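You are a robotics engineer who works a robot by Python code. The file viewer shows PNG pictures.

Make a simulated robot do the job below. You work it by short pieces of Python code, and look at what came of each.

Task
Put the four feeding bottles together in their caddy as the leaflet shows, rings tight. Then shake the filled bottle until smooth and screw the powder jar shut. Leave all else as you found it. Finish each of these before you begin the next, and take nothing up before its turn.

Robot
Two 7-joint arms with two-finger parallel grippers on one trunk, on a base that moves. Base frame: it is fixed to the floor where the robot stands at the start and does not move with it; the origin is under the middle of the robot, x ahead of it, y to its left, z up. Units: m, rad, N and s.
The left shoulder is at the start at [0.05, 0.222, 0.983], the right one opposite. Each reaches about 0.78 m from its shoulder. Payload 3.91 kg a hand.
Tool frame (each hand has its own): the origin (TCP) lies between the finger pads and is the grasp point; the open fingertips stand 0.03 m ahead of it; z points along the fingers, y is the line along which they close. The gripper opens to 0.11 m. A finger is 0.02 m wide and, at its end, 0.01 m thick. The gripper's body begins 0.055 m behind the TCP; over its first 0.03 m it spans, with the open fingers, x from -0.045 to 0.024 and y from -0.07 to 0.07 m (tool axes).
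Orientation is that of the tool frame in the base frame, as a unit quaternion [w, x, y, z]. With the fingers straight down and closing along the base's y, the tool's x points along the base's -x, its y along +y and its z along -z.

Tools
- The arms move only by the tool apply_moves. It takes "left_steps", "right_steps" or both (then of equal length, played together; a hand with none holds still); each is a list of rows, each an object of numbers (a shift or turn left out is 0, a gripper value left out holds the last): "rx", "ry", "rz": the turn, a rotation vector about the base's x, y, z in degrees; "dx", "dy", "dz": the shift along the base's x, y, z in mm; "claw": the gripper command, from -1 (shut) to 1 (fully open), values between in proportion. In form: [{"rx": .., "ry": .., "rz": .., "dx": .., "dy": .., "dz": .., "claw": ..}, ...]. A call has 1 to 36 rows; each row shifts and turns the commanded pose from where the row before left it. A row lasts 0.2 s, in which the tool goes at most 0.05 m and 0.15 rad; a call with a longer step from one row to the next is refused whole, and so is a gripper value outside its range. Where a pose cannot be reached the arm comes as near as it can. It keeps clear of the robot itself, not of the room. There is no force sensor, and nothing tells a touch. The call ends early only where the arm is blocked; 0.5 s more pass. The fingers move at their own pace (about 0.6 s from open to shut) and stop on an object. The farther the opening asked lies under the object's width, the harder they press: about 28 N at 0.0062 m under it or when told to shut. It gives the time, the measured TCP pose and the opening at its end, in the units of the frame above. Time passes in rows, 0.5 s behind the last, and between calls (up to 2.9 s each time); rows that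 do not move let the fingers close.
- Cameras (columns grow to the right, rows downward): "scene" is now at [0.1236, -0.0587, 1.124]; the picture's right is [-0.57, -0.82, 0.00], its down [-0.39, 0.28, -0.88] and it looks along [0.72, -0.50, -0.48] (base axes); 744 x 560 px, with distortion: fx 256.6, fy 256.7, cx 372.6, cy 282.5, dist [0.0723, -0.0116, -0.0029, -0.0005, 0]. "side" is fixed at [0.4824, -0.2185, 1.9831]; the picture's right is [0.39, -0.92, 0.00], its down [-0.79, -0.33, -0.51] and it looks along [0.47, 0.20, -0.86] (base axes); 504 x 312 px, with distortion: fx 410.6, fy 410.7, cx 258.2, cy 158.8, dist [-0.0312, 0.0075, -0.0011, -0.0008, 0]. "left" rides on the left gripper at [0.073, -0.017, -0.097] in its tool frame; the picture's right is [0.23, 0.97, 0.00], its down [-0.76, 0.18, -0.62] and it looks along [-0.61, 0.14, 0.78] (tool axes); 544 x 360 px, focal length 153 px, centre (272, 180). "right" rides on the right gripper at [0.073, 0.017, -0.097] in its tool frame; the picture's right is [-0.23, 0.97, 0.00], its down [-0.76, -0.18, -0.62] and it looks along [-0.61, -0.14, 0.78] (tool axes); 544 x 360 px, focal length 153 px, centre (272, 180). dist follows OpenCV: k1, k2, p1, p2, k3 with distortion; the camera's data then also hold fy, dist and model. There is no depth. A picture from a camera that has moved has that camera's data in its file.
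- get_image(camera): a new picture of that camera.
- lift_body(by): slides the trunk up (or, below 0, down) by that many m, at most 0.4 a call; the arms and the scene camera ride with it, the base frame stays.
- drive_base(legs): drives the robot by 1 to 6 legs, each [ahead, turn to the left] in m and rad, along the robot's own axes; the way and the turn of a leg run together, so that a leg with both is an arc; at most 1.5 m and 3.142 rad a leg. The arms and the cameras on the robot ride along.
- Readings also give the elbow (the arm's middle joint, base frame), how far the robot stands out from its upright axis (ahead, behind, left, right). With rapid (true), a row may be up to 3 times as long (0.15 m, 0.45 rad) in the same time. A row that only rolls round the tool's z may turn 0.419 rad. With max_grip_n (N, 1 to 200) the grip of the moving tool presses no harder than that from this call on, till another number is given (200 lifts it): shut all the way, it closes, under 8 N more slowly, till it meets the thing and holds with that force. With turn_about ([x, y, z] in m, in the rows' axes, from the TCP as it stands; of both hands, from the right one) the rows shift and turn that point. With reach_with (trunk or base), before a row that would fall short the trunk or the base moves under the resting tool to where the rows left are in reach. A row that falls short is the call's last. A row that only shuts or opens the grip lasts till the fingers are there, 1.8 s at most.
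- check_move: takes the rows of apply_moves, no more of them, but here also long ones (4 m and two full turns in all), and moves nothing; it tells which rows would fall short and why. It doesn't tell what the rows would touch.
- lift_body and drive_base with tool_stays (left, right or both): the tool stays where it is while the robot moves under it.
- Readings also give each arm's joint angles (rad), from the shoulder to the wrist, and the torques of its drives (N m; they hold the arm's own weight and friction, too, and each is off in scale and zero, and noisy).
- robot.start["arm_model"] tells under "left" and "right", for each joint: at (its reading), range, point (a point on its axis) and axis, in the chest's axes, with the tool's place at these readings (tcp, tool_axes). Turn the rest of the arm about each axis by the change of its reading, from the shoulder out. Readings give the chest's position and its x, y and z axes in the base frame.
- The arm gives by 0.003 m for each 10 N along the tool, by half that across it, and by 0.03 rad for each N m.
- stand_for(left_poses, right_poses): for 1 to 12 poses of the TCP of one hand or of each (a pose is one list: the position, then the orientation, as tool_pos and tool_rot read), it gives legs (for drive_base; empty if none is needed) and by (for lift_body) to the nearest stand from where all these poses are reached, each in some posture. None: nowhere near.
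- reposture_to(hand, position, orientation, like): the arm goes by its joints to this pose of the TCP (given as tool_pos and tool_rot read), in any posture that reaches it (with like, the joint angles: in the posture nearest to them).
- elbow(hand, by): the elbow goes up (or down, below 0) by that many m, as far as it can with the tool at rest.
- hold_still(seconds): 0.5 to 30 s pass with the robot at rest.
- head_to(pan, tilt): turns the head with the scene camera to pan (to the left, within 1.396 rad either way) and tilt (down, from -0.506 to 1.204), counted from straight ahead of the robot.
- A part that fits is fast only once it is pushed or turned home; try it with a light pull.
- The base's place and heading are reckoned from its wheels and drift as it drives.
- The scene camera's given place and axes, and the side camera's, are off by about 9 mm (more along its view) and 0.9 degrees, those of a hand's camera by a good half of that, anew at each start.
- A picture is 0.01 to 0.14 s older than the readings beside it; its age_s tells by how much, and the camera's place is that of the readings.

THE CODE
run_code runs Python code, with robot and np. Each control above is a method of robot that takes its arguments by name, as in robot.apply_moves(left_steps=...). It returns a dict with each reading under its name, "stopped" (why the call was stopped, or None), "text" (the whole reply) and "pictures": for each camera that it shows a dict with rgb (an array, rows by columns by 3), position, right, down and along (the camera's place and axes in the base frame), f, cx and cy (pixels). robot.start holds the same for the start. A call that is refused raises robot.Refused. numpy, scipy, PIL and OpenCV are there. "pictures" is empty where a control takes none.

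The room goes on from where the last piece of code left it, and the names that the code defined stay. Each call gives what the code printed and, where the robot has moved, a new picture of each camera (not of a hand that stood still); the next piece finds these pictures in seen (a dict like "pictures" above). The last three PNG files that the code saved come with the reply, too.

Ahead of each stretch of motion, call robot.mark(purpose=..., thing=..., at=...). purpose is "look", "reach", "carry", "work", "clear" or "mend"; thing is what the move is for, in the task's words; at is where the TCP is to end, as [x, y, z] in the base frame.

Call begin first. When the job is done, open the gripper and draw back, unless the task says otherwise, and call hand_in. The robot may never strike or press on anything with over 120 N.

Request:
begin()

```text
The code runs in /workdir/runs/start0.
t: 0.0
left_tool_pos: [0.4623, 0.0593, 1.102]
left_tool_rot: [0.001, -0.001, 1.0, 0.0]
left_width: 0.1103
left_joint angles: [2.215, 0.155, -1.569, 0.941, -1.084, 2.011, -2.244]
left_joint torques: [11.97, 2.39, 4.41, -1.5, -0.09, -0.06, 0.07]
left_elbow: [0.2892, 0.2469, 1.1617]
right_tool_pos: [0.3654, -0.2884, 1.1215]
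right_tool_rot: [0.0, 0.001, 1.0, 0.0]
right_width: 0.1097
right_joint angles: [-0.258, 2.428, 0.757, 1.48, -0.733, 1.892, -2.637]
right_joint torques: [8.02, 5.49, 3.71, -3.59, 0.04, 0.03, -0.03]
right_elbow: [0.1228, -0.4099, 1.206]
trunk travel left (down, up): [-0.225, 0.257]
robot x, y, heading: [0.0002, -0.0014, -0.0]
stands out: [0.51, 0.293, 0.311, 0.481]
chest position: [0.0002, -0.0006, 0.9829]
chest axes: [[1.0, 0.0, 0.0], [0.0, 1.0, 0.0], [0.0, 0.0, 1.0]]
head pan, tilt: [-0.613, 0.503]
at 0 s; pictures: scene, right, left, side
```

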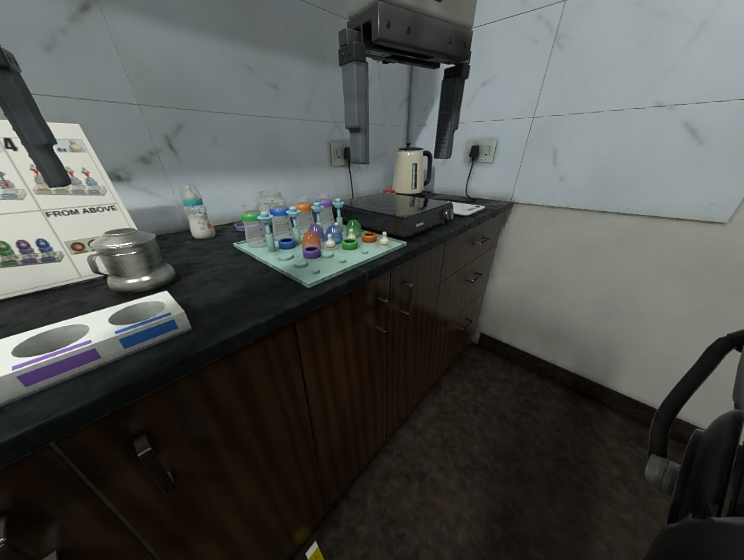

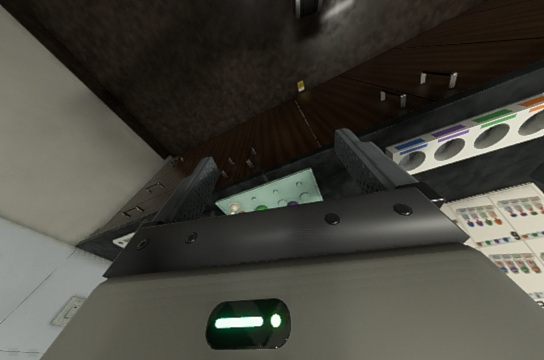

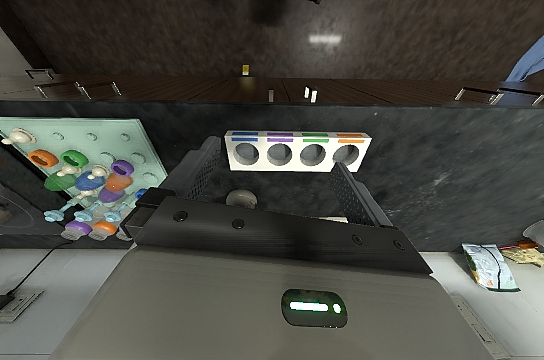

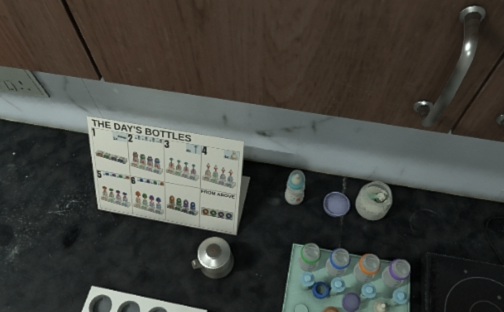

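```python
from PIL import Image
import cv2, json
s=robot.start
print(s.keys())
for k,v in s['pictures'].items():
    print(k,{a:(b if a!='rgb' else b.shape) for a,b in v.items()})
print(s['arm_model'])
def crop(p,box,scale,name):
    im=Image.fromarray(p['rgb']).crop(box)
    im=im.resize((int(im.width*scale),int(im.height*scale)),Image.LANCZOS); im.save(name)
P=s['pictures']
crop(P['side'],(80,105,260,245),7,'a.png')
crop(P['side'],(270,160,430,312),7,'b.png')
crop(P['scene'],(170,170,420,300),6,'c.png')
print([m for m in dir(robot) if not m.startswith('_')])
```

```text
dict_keys(['stopped', 'text', 't', 'left_tool_pos', 'left_tool_rot', 'left_width', 'left_joint angles', 'left_joint torques', 'left_elbow', 'right_tool_pos', 'right_tool_rot', 'right_width', 'right_joint angles', 'right_joint torques', 'right_elbow', 'trunk travel left (down, up)', 'robot x, y, heading', 'stands out', 'chest position', 'chest axes', 'head pan, tilt', 'pictures', 'arm_model'])
scene {'position': array([ 0.1236, -0.0587,  1.124 ]), 'right': array([-0.5745, -0.8185,  0.    ]), 'down': array([-0.3938,  0.2764, -0.8766]), 'along': array([ 0.7175, -0.5036, -0.4812]), 'f': 256.6, 'cx': 372.6, 'cy': 282.5, 'fy': 256.7, 'dist': array([ 0.0723, -0.0116, -0.0029, -0.0005,  0.    ]), 'model': 'radial', 'age_s': 0.032, 'rgb': (560, 744, 3)}
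right {'position': array([ 0.2921, -0.2715,  1.218 ]), 'right': array([2.279e-01, 9.736e-01, 9.000e-04]), 'down': array([ 0.7608, -0.1786,  0.6239]), 'along': array([ 0.6077, -0.1415, -0.7815]), 'f': 152.8, 'cx': 272.0, 'cy': 180.0, 'age_s': 0.026, 'rgb': (360, 544, 3)}
left {'position': array([0.3898, 0.0434, 1.2021]), 'right': array([-2.291e-01,  9.734e-01, -2.000e-04]), 'down': array([0.7606, 0.1792, 0.624 ]), 'along': array([ 0.6075,  0.1428, -0.7814]), 'f': 152.8, 'cx': 272.0, 'cy': 180.0, 'age_s': 0.029, 'rgb': (360, 544, 3)}
side {'position': array([ 0.4824, -0.2185,  1.9831]), 'right': array([ 0.3898, -0.9209,  0.    ]), 'down': array([-0.7896, -0.3342, -0.5146]), 'along': array([ 0.4739,  0.2006, -0.8574]), 'f': 410.6, 'cx': 258.2, 'cy': 158.8, 'fy': 410.7, 'dist': array([-0.0312,  0.0075, -0.0011, -0.0008,  0.    ]), 'model': 'radial', 'age_s': 0.082, 'rgb': (312, 504, 3)}
{'left': {'at': [2.21395, 0.15516, -1.5687, 0.94038, -1.08367, 2.00992, -2.24432], 'range': [[-1.15192, 2.96706], [-0.40143, 2.56563], [-2.56563, 2.56563], [0.03491, 2.51327], [-2.86234, 2.86234], [-2.00713, 2.00713], [-3.00197, 3.00197]], 'point': [[0.05, 0.1578, 0.0], [0.05, 0.2222, 0.0], [0.1206, 0.236, 0.0529], [0.2877, 0.2485, 0.1782], [0.3511, 0.1975, 0.2259], [0.4617, 0.059, 0.3092], [0.4617, 0.059, 0.2542]], 'axis': [[0.0, -1.0, 0.0], [-0.5998, 0.0, 0.8002], [-0.7906, -0.1545, -0.5926], [0.6, -0.002, -0.8], [-0.5649, 0.707, -0.4255], [0.7814, 0.624, -0.0005], [0.0002, 0.0006, 1.0]], 'slides': [False, False, False, False, False, False, False], 'tcp': [0.4617, 0.0589, 0.1192], 'tool_axes': [[-1.0, -0.0003, 0.0002], [-0.0003, 1.0, -0.0006], [-0.0002, -0.0006, -1.0]]}, 'right': {'at': [-0.25761, 2.42758, 0.75765, 1.48021, -0.73339, 1.89106, -2.63667], 'range': [[-1.15192, 2.96706], [-0.40143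, 2.56563], [-2.56563, 2.56563], [0.03491, 2.51327], [-2.86234, 2.86234], [-2.00713, 2.00713], [-3.00197, 3.00197]], 'point': [[0.05, -0.1578, 0.0], [0.05, -0.2222, 0.0], [0.0672, -0.2807, 0.0652], [0.1236, -0.4067, 0.2225], [0.2026, -0.3785, 0.2656], [0.3654, -0.2888, 0.3274], [0.3654, -0.2888, 0.2724]], 'axis': [[0.0, -1.0, 0.0], [-0.967, 0.0, 0.2548], [0.1926, -0.6548, 0.7308], [-0.5433, 0.549, 0.6351], [0.8312, 0.458, 0.3152], [-0.4825, 0.8759, -0.0003], [0.0004, -0.0001, -1.0]], 'slides': [False, False, False, False, False, False, False], 'tcp': [0.3655, -0.2888, 0.1374], 'tool_axes': [[-1.0, 0.0013, -0.0004], [0.0013, 1.0, -0.0001], [0.0004, -0.0001, -1.0]]}}
['Refused', 'start']
at 0 s; pictures: a.png, b.png, c.png
```

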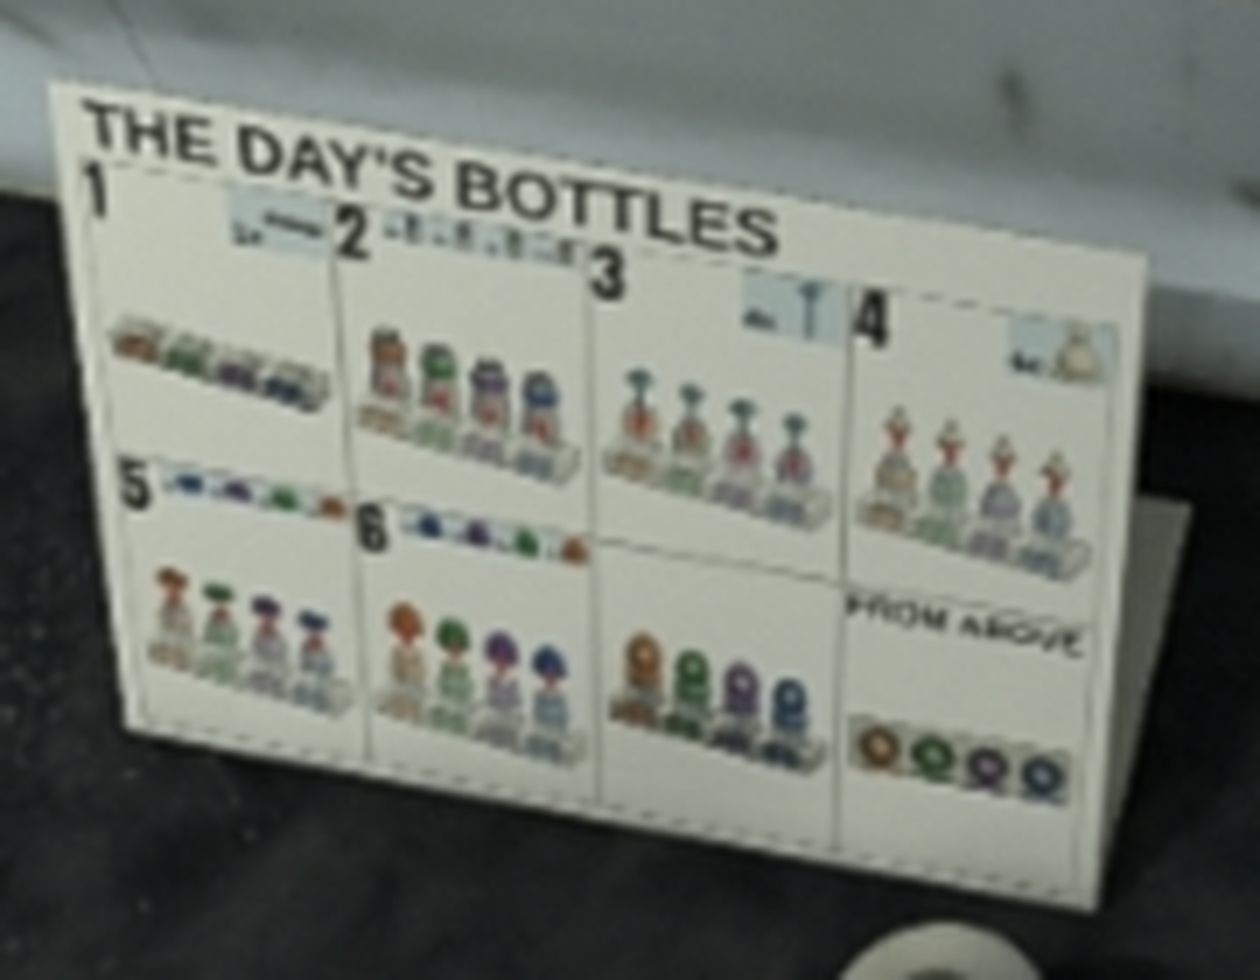

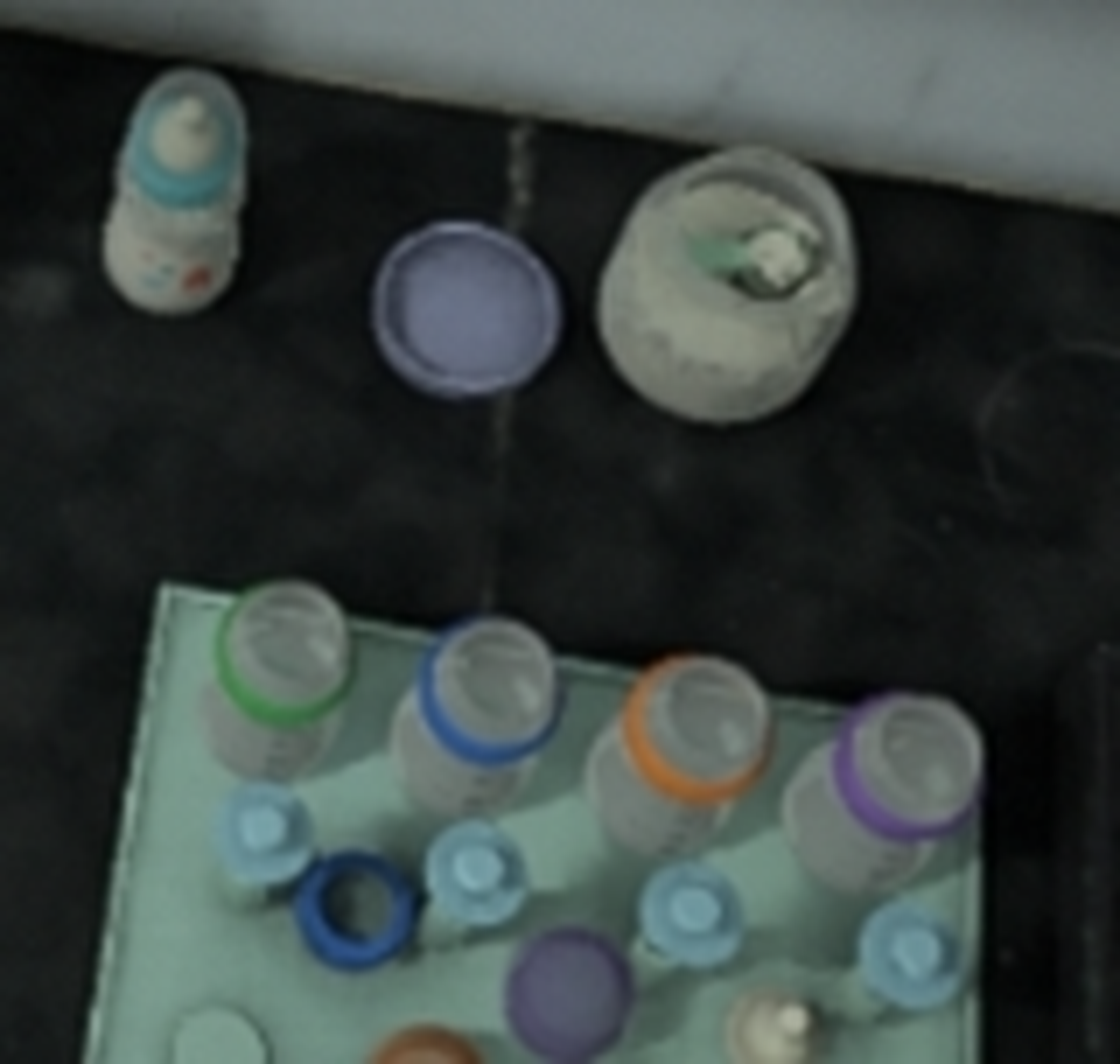

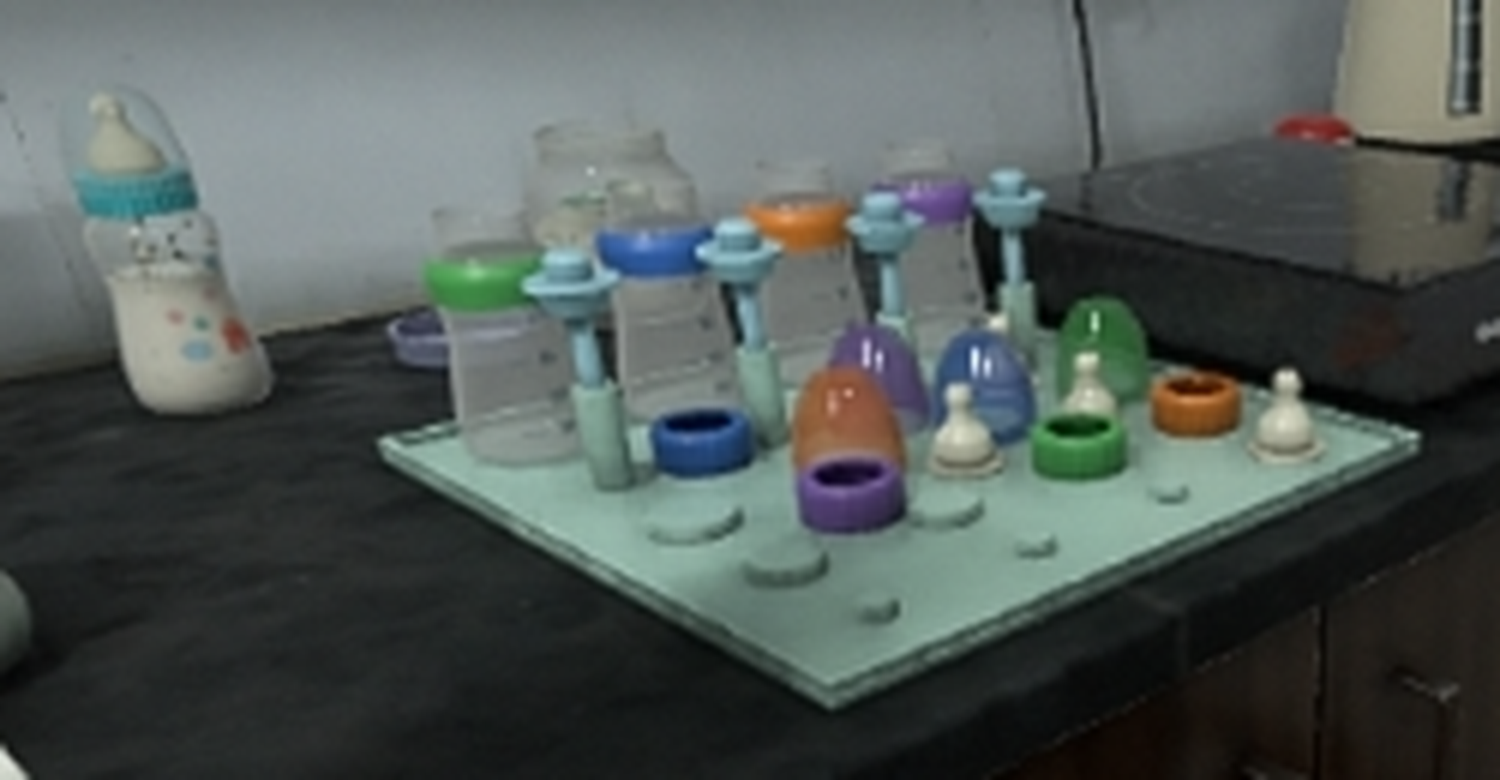

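```python
crop(P['scene'],(0,110,200,410),5,'a.png')
crop(P['left'],(0,100,190,250),7,'b.png')
crop(P['right'],(380,90,544,320),6,'c.png')
```

```text
at 0 s; pictures: a.png, b.png, c.png
```

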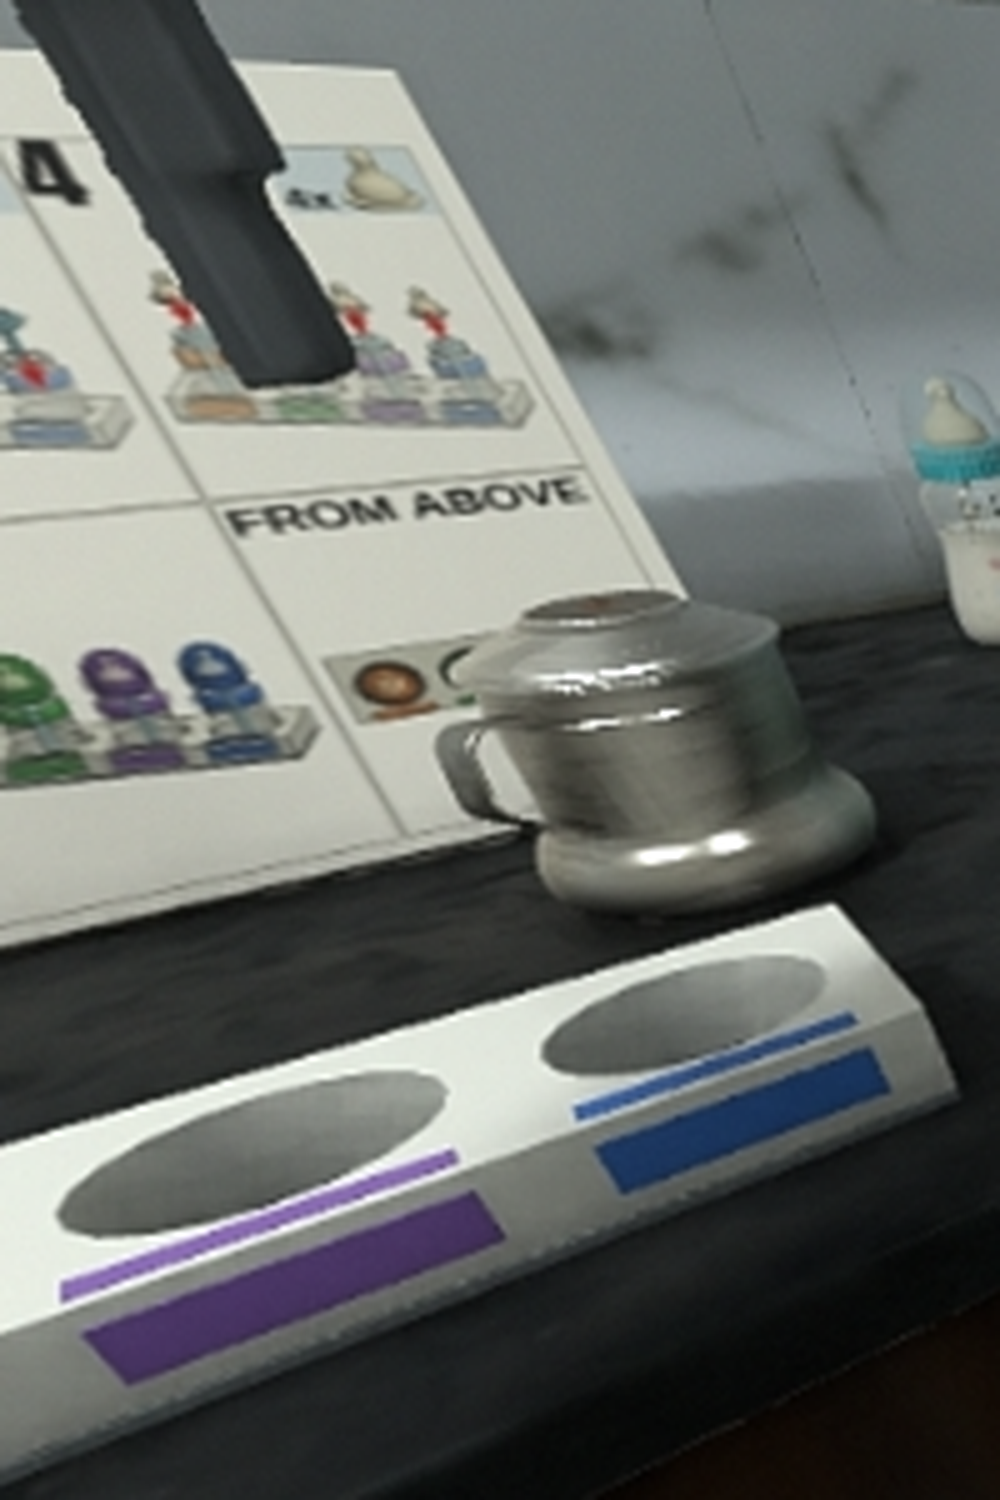

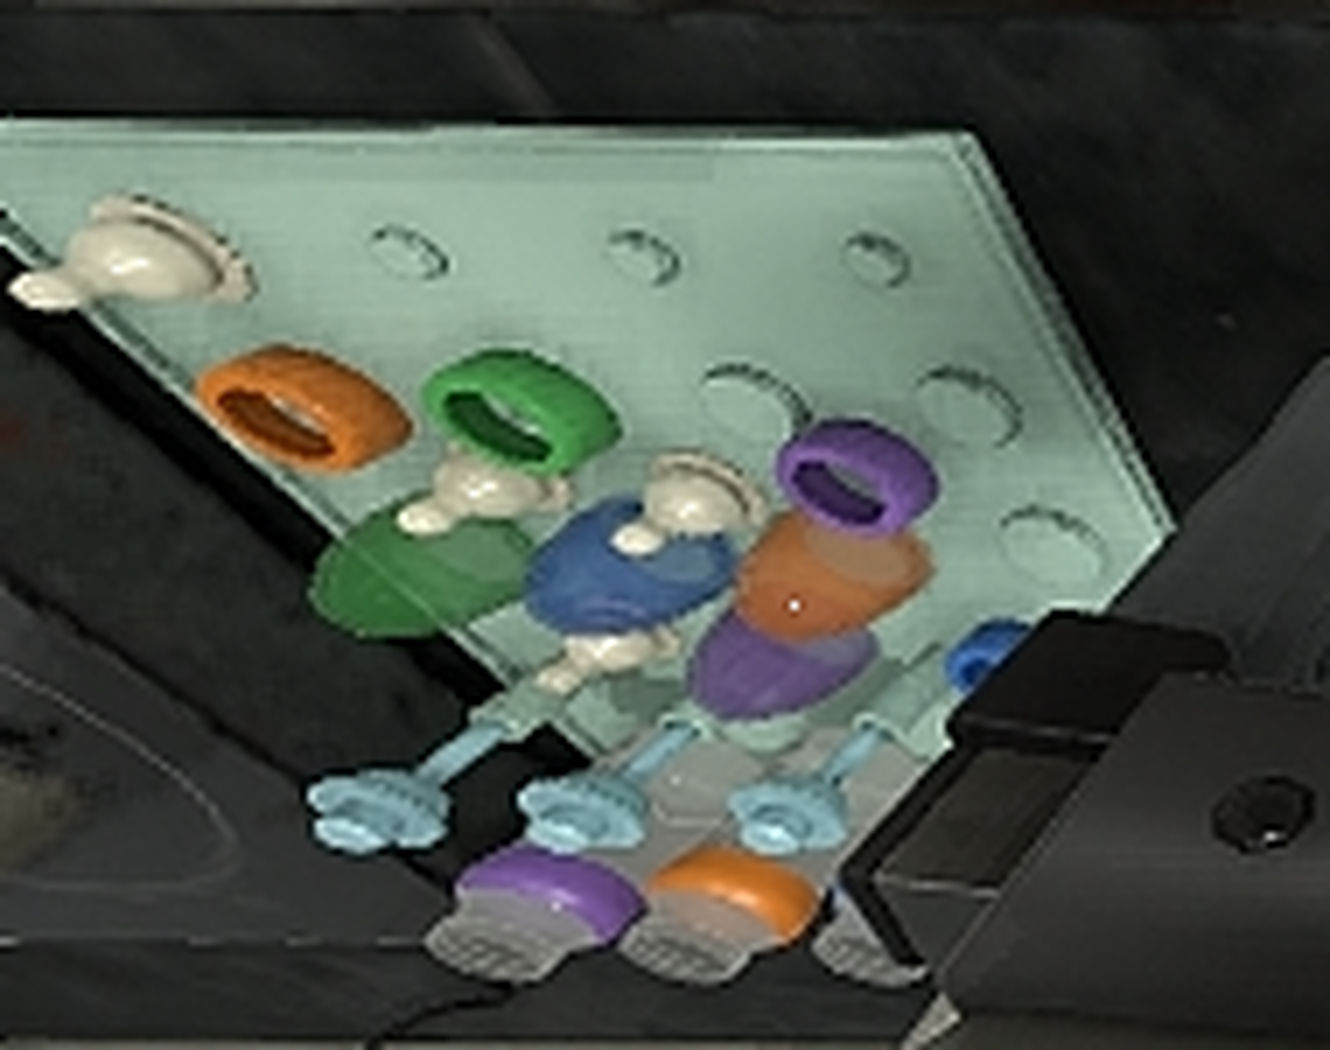

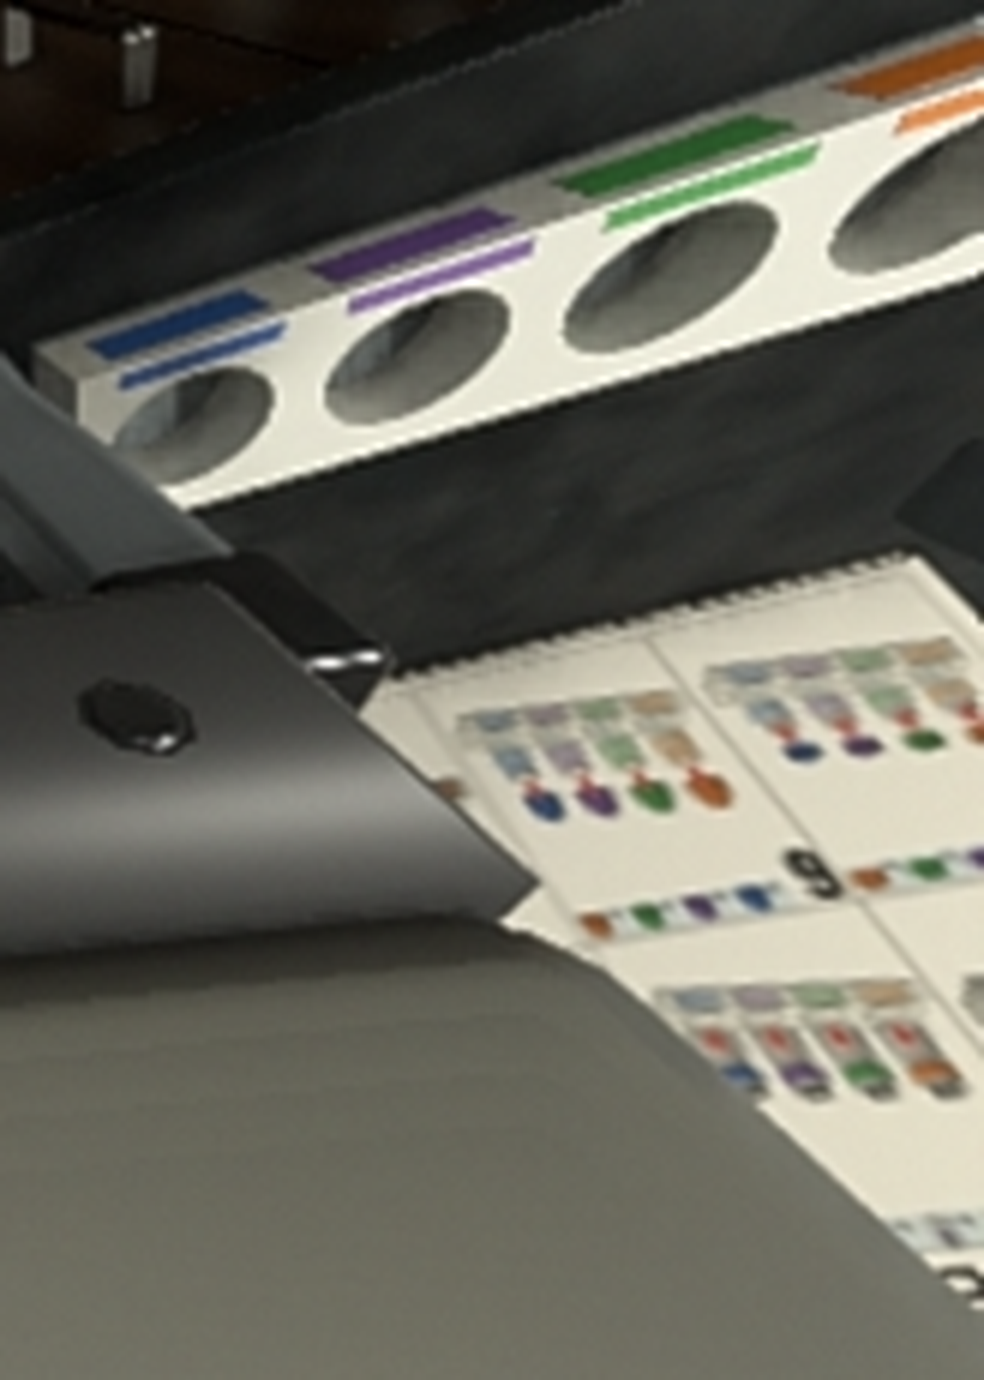

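```python
from scipy.spatial.transform import Rotation as Rot
from scipy.optimize import least_squares
from PIL import ImageDraw
np.set_printoptions(precision=4,suppress=True,linewidth=160)
def Kof(p): return np.array([[p['f'],0,p['cx']],[0,p.get('fy',p['f']),p['cy']],[0,0,1.]])
def Rof(p): 
    R=np.array([p['right'],p['down'],p['along']],float); u,_,v=np.linalg.svd(R); return u@v
def ray(p,u,v):
    d=p.get('dist',None)
    if d is None: x=(u-p['cx'])/p['f'];y=(v-p['cy'])/p['f']
    else:
        x,y=cv2.undistortPointsIter(np.array([[[u,v]]],float),Kof(p),np.array(d,float),None,None,(3,100,1e-9))[0,0]
    r=Rof(p).T@np.array([x,y,1.]); return np.array(p['position'],float),r/np.linalg.norm(r)
def proj(p,X):
    X=np.atleast_2d(np.array(X,float)); c=(X-np.array(p['position']))@Rof(p).T
    d=p.get('dist',np.zeros(5))
    uv=cv2.projectPoints(c,np.zeros(3),np.zeros(3),Kof(p),np.array(d,float))[0][:,0]
    return uv if len(uv)>1 else uv[0]
def onz(p,u,v,z):
    o,r=ray(p,u,v); return o+r*(z-o[2])/r[2]
def tri(obs):
    A=np.zeros((3,3));b=np.zeros(3)
    for p,u,v in obs:
        o,r=ray(p,u,v); M=np.eye(3)-np.outer(r,r);A+=M;b+=M@o
    X=np.linalg.solve(A,b)
    return X,[np.round(proj(p,X)-[u,v],1).tolist() for p,u,v in obs]
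def zoom(p,box,scale,name,pts=None,grid=10,gain=1):
    a=p['rgb'] if gain==1 else np.clip(p['rgb'].astype(float)*gain,0,255).astype(np.uint8)
    im=Image.fromarray(a).crop(box)
    im=im.resize((int(im.width*scale),int(im.height*scale)),Image.BICUBIC)
    d=ImageDraw.Draw(im)
    f=lambda u,v:((u+0.5-box[0])*scale,(v+0.5-box[1])*scale)
    if grid:
        for u in range((box[0]//grid+1)*grid,box[2],grid):
            x,_=f(u,0); d.line([(x,0),(x,8)],fill=(255,255,0)); d.text((x-8,9),str(u),fill=(255,255,0))
        for v in range((box[1]//grid+1)*grid,box[3],grid):
            _,y=f(0,v); d.line([(0,y),(8,y)],fill=(255,255,0)); d.text((10,y-5),str(v),fill=(255,255,0))
    if pts is not None:
        for q in np.atleast_2d(pts):
            x,y=f(*q); d.ellipse([x-1.2,y-1.2,x+1.2,y+1.2],fill=(255,0,0))
    im.save(name); return im
def unz(box,scale,x,y): return (x/scale+box[0]-0.5,y/scale+box[1]-0.5)
P0=dict(P)
robot.mark(purpose='look',thing='leaflet and caddy',at=[0.4623,0.0593,1.102])
r=robot.head_to(pan=0.15,tilt=0.4)
print(r['text'])
P1=r['pictures']
print(P1.keys())
```

```text
t: 1.5
left_tool_pos: [0.4623, 0.0593, 1.102]
left_tool_rot: [0.001, -0.001, 1.0, 0.0]
left_width: 0.1103
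left_joint angles: [2.215, 0.155, -1.569, 0.941, -1.084, 2.011, -2.244]
left_joint torques: [12.05, 2.01, 4.52, -0.89, -0.13, -0.11, 0.09]
left_elbow: [0.2892, 0.2469, 1.1617]
right_tool_pos: [0.3654, -0.2884, 1.1215]
right_tool_rot: [0.0, 0.001, 1.0, 0.0]
right_width: 0.1097
right_joint angles: [-0.258, 2.428, 0.757, 1.48, -0.733, 1.892, -2.637]
right_joint torques: [8.03, 5.53, 3.73, -3.7, 0.04, 0.04, -0.02]
right_elbow: [0.1228, -0.4099, 1.206]
trunk travel left (down, up): [-0.225, 0.257]
robot x, y, heading: [0.0002, -0.0014, -0.0]
stands out: [0.51, 0.293, 0.311, 0.481]
chest position: [0.0002, -0.0006, 0.9829]
chest axes: [[1.0, 0.0, 0.0], [0.0, 1.0, 0.0], [0.0, 0.0, 1.0]]
head pan, tilt: [0.152, 0.401]
dict_keys([])
at 2 s; pictures: scene, side
```

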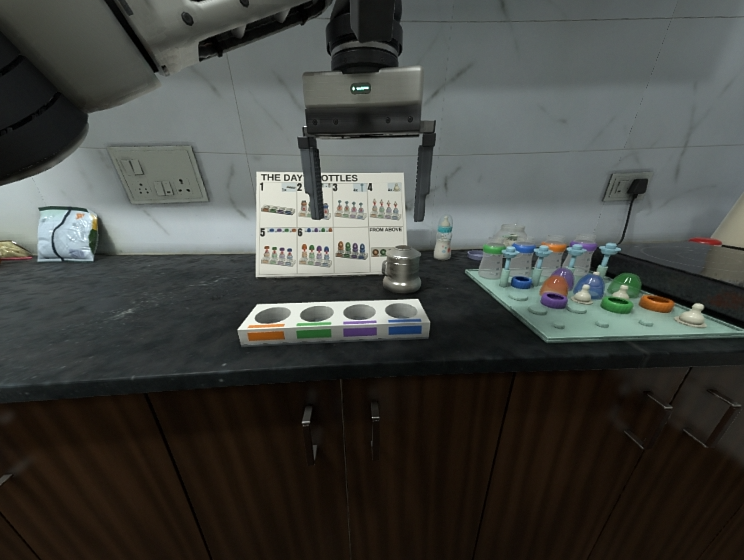

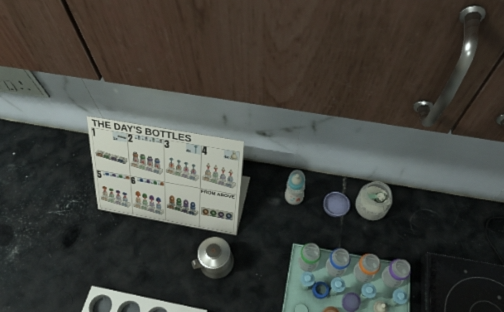

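```python
P1=dict(seen)
print({a:b for a,b in P1['scene'].items() if a!='rgb'})
zoom(P1['scene'],(250,165,430,285),8,'a.png')
zoom(P1['scene'],(230,285,440,355),7,'b.png')
zoom(P1['scene'],(455,210,744,350),5,'c.png')
```

```text
{'position': array([0.1432, 0.0158, 1.1345]), 'right': array([ 0.1509, -0.9886,  0.    ]), 'down': array([-0.3857, -0.0589, -0.9208]), 'along': array([ 0.9102,  0.1389, -0.3901]), 'f': 256.6, 'cx': 372.6, 'cy': 282.5, 'fy': 256.7, 'dist': array([ 0.0723, -0.0116, -0.0029, -0.0005,  0.    ]), 'model': 'radial', 'age_s': 0.048}
at 2 s; pictures: a.png, b.png, c.png
```

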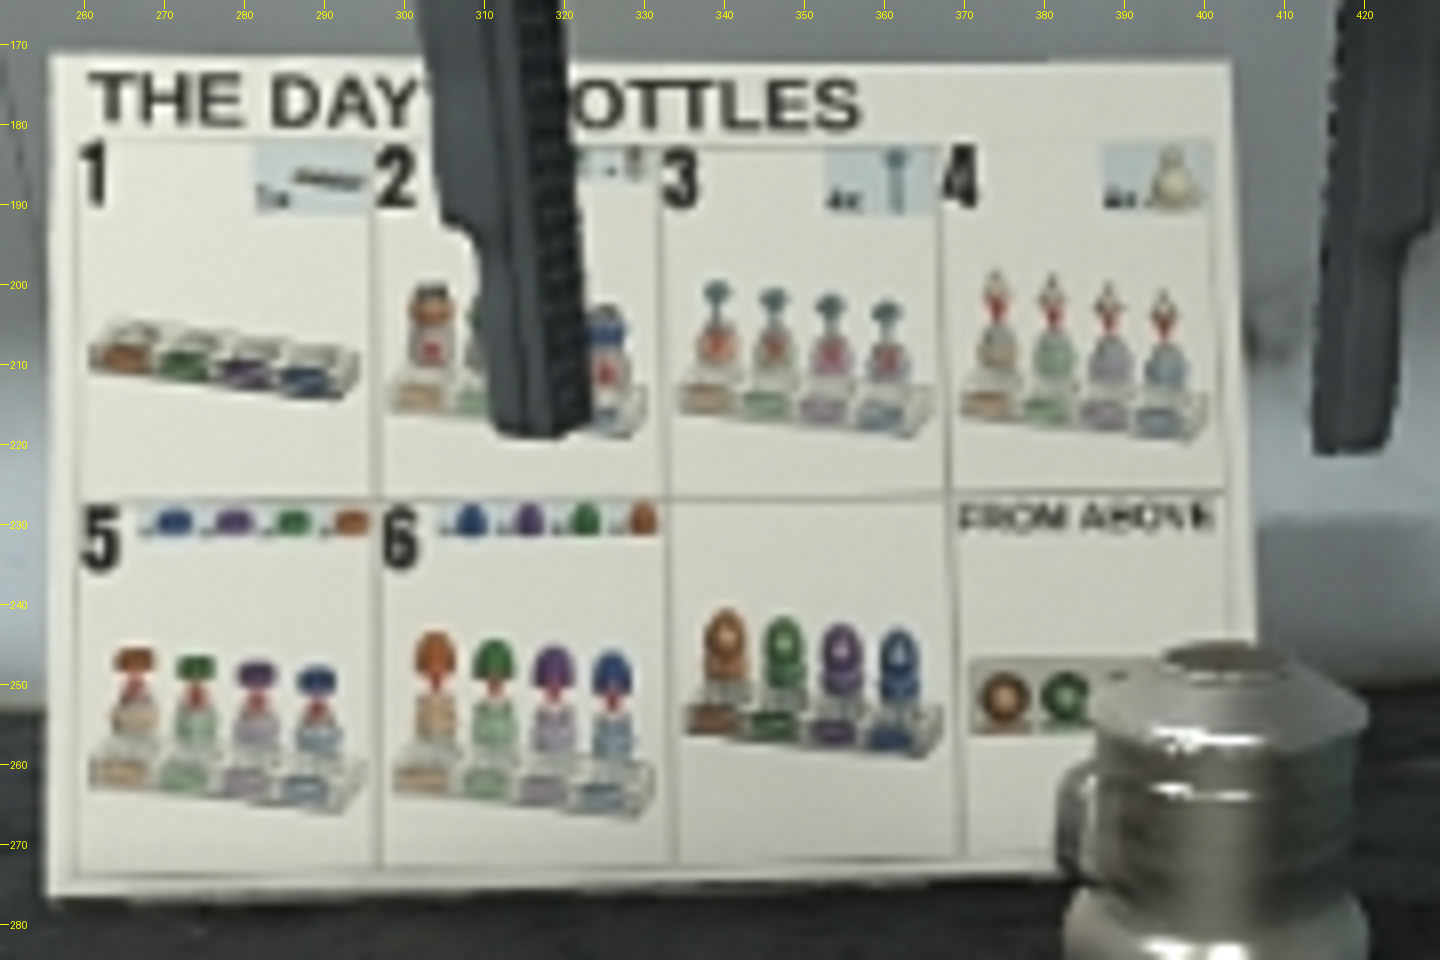

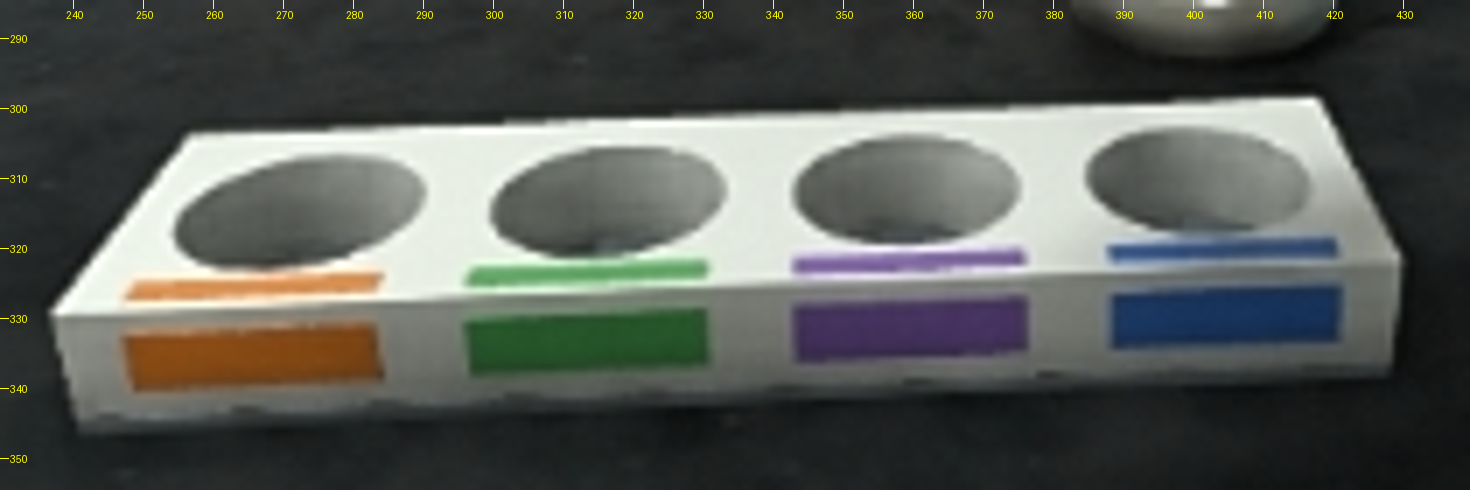

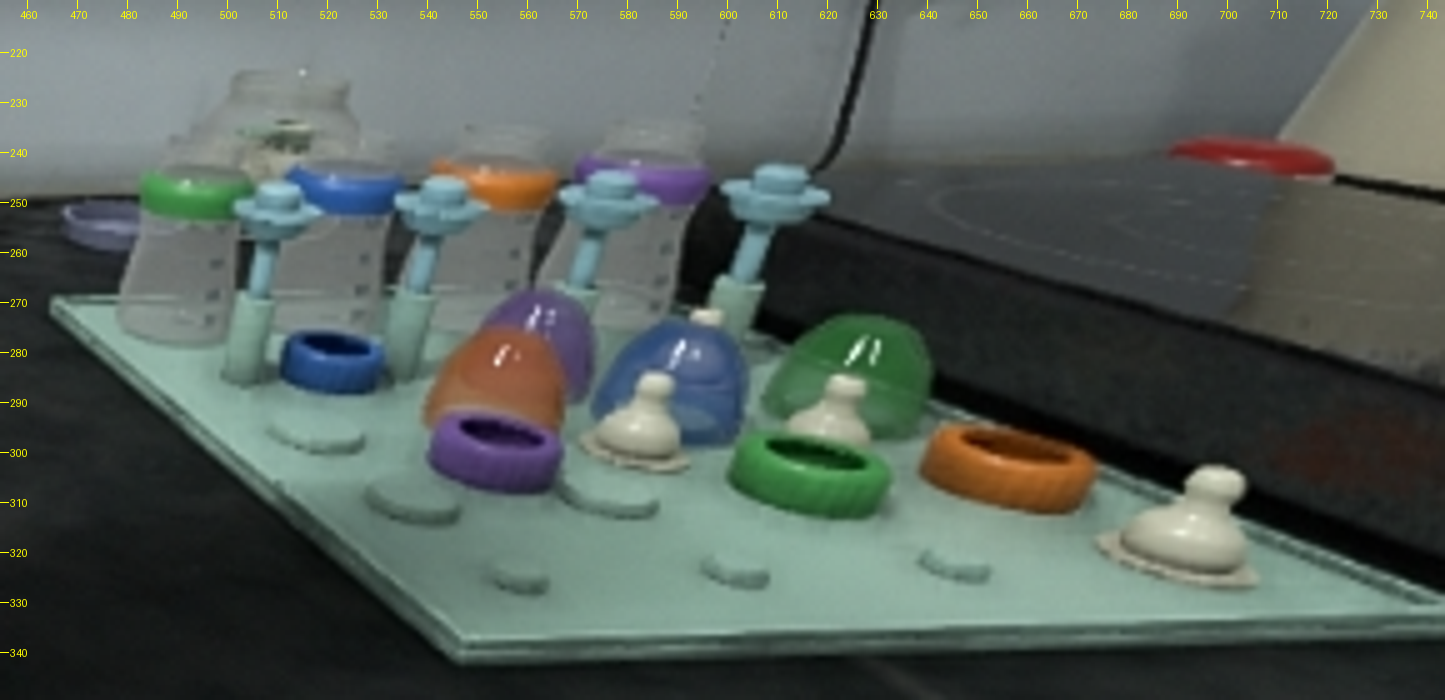

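```python
zoom(P0['left'],(215,120,385,180),9,'a.png')
zoom(P0['left'],(0,105,180,250),8,'b.png')
zoom(P0['scene'],(225,180,415,295),8,'c.png')
```

```text
at 2 s; pictures: a.png, b.png, c.png
```

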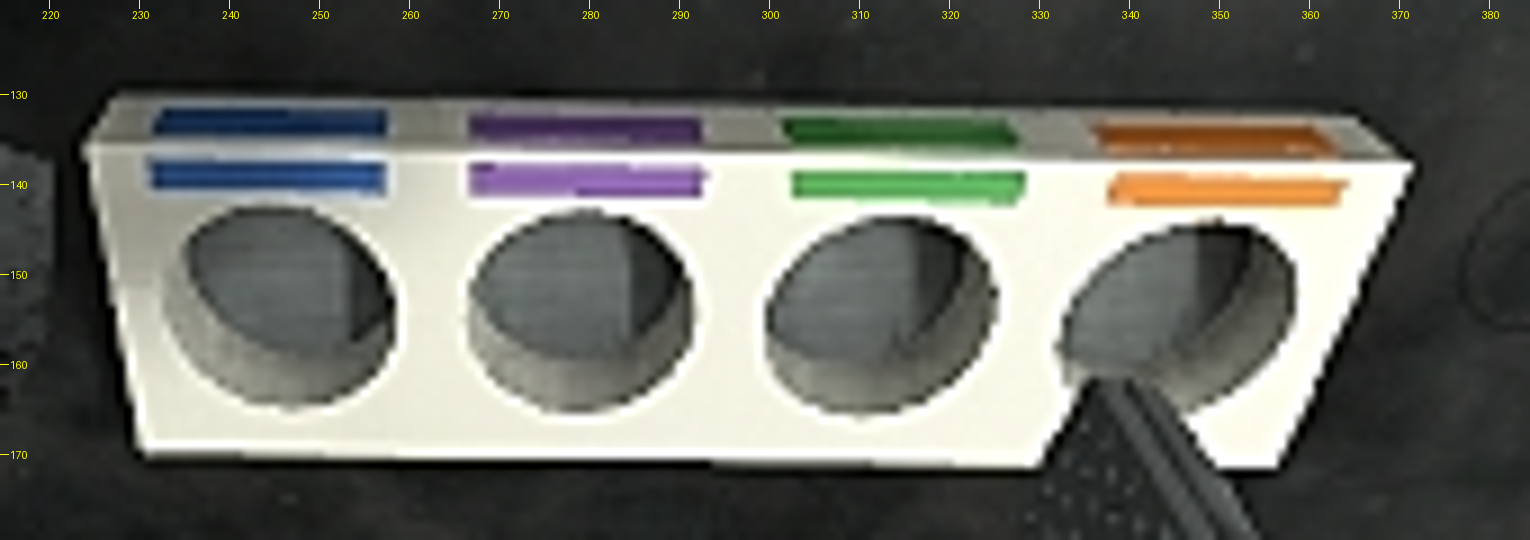

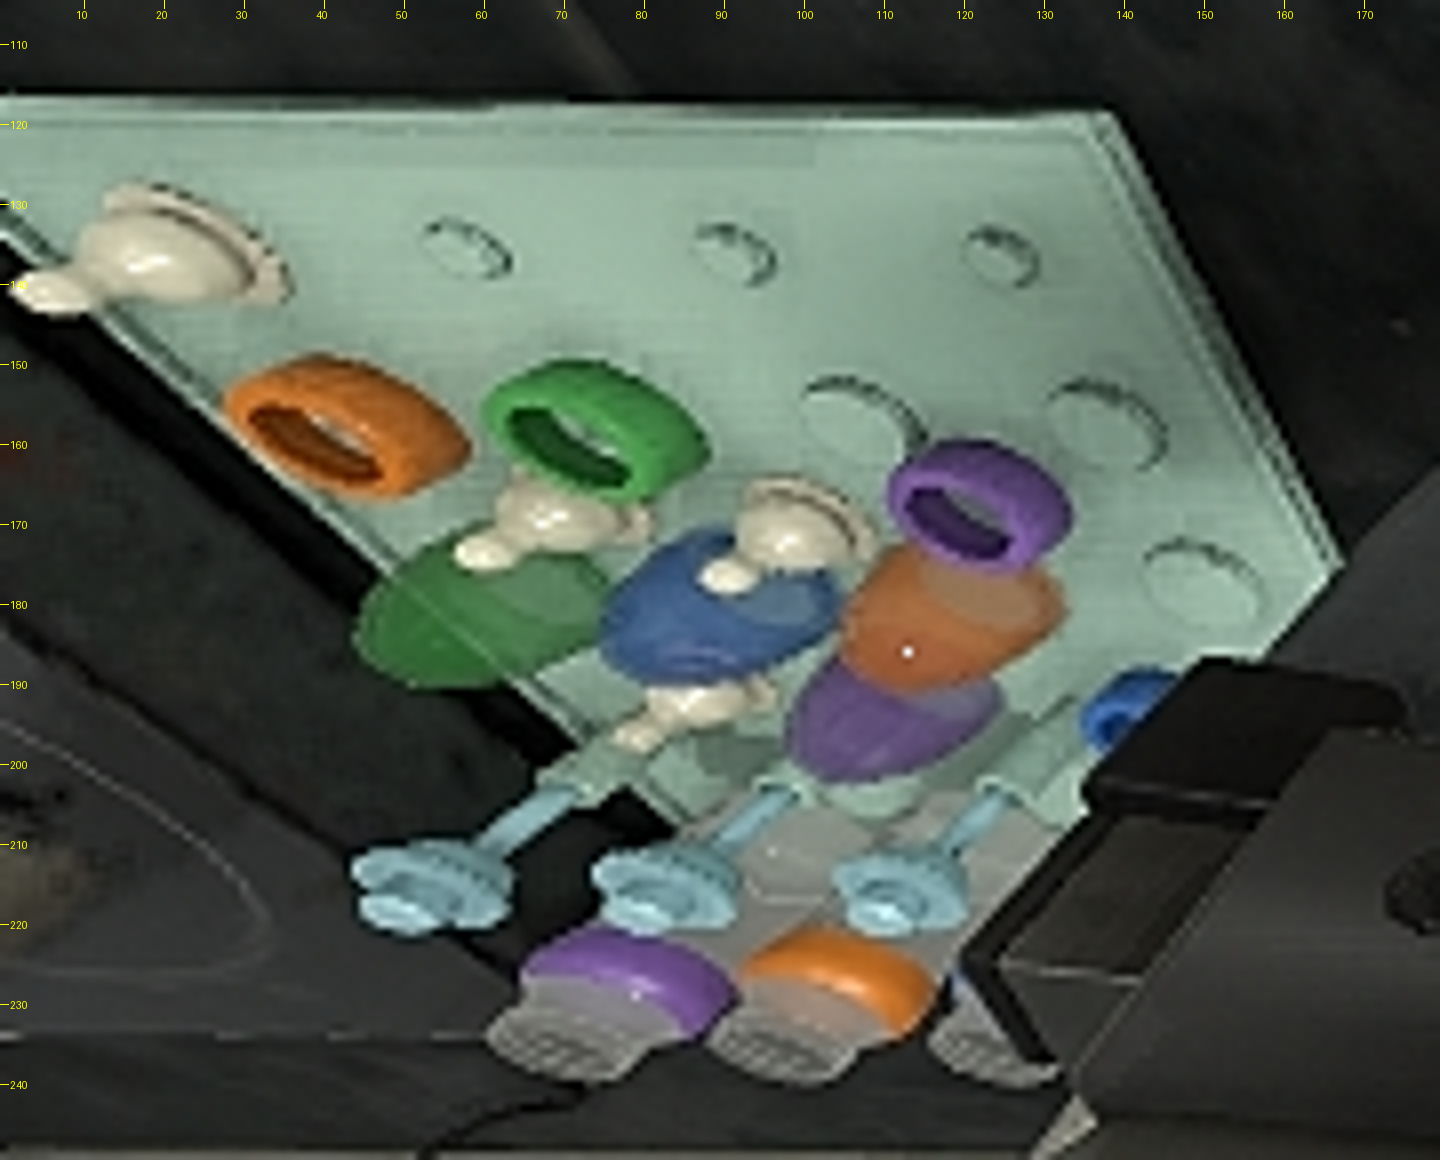

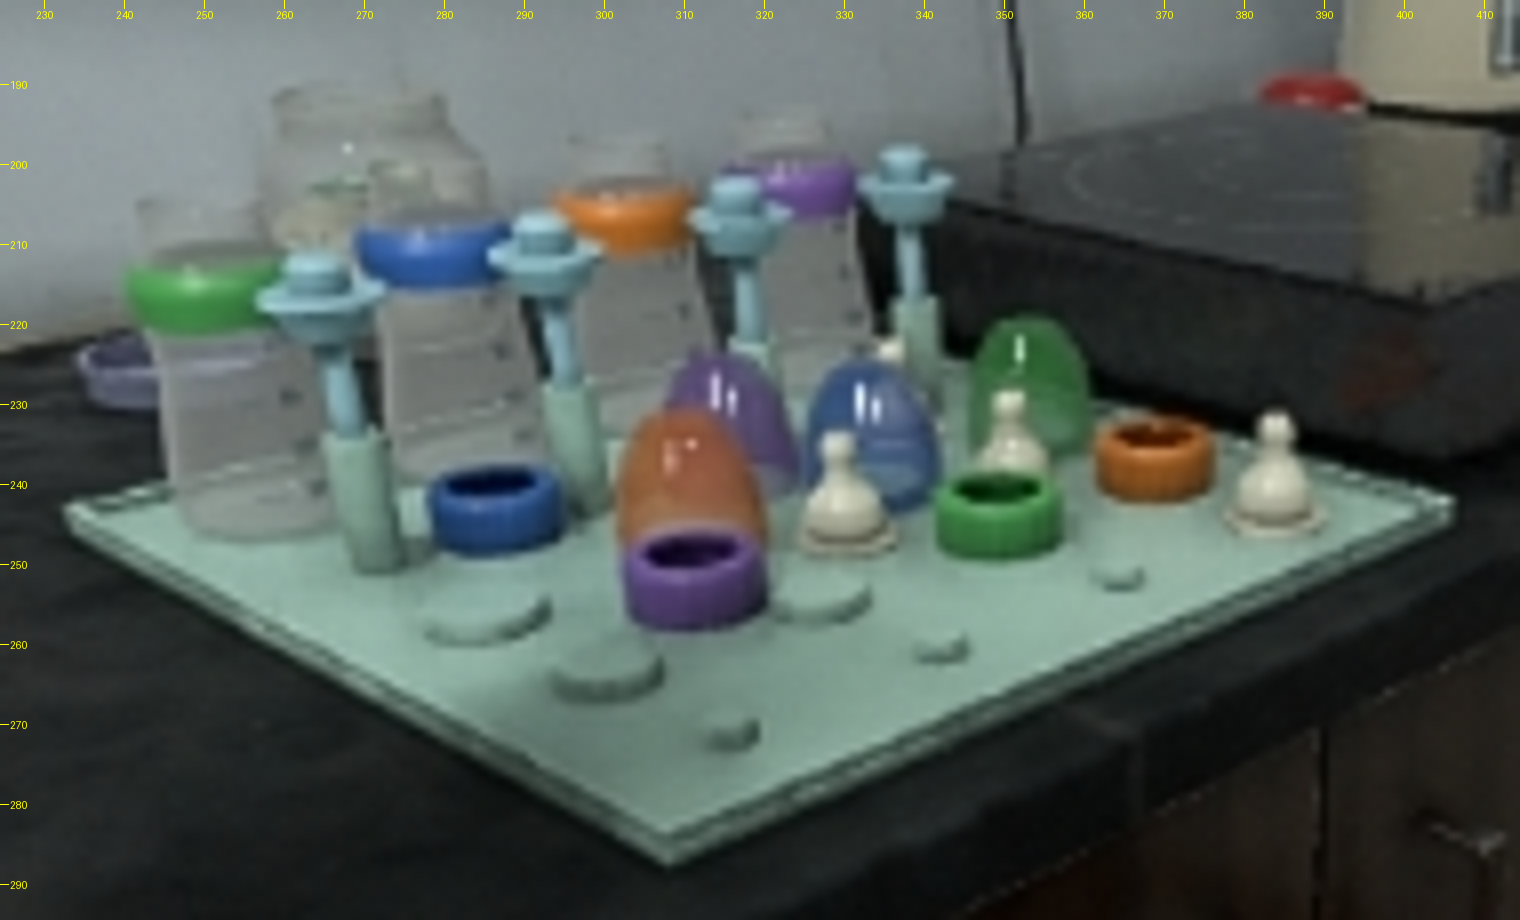

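```python
zoom(P0['side'],(270,160,430,312),8,'a.png')
zoom(P0['side'],(70,230,250,312),8,'b.png')
zoom(P0['right'],(205,160,335,225),10,'c.png')
```

```text
at 2 s; pictures: a.png, b.png, c.png
```

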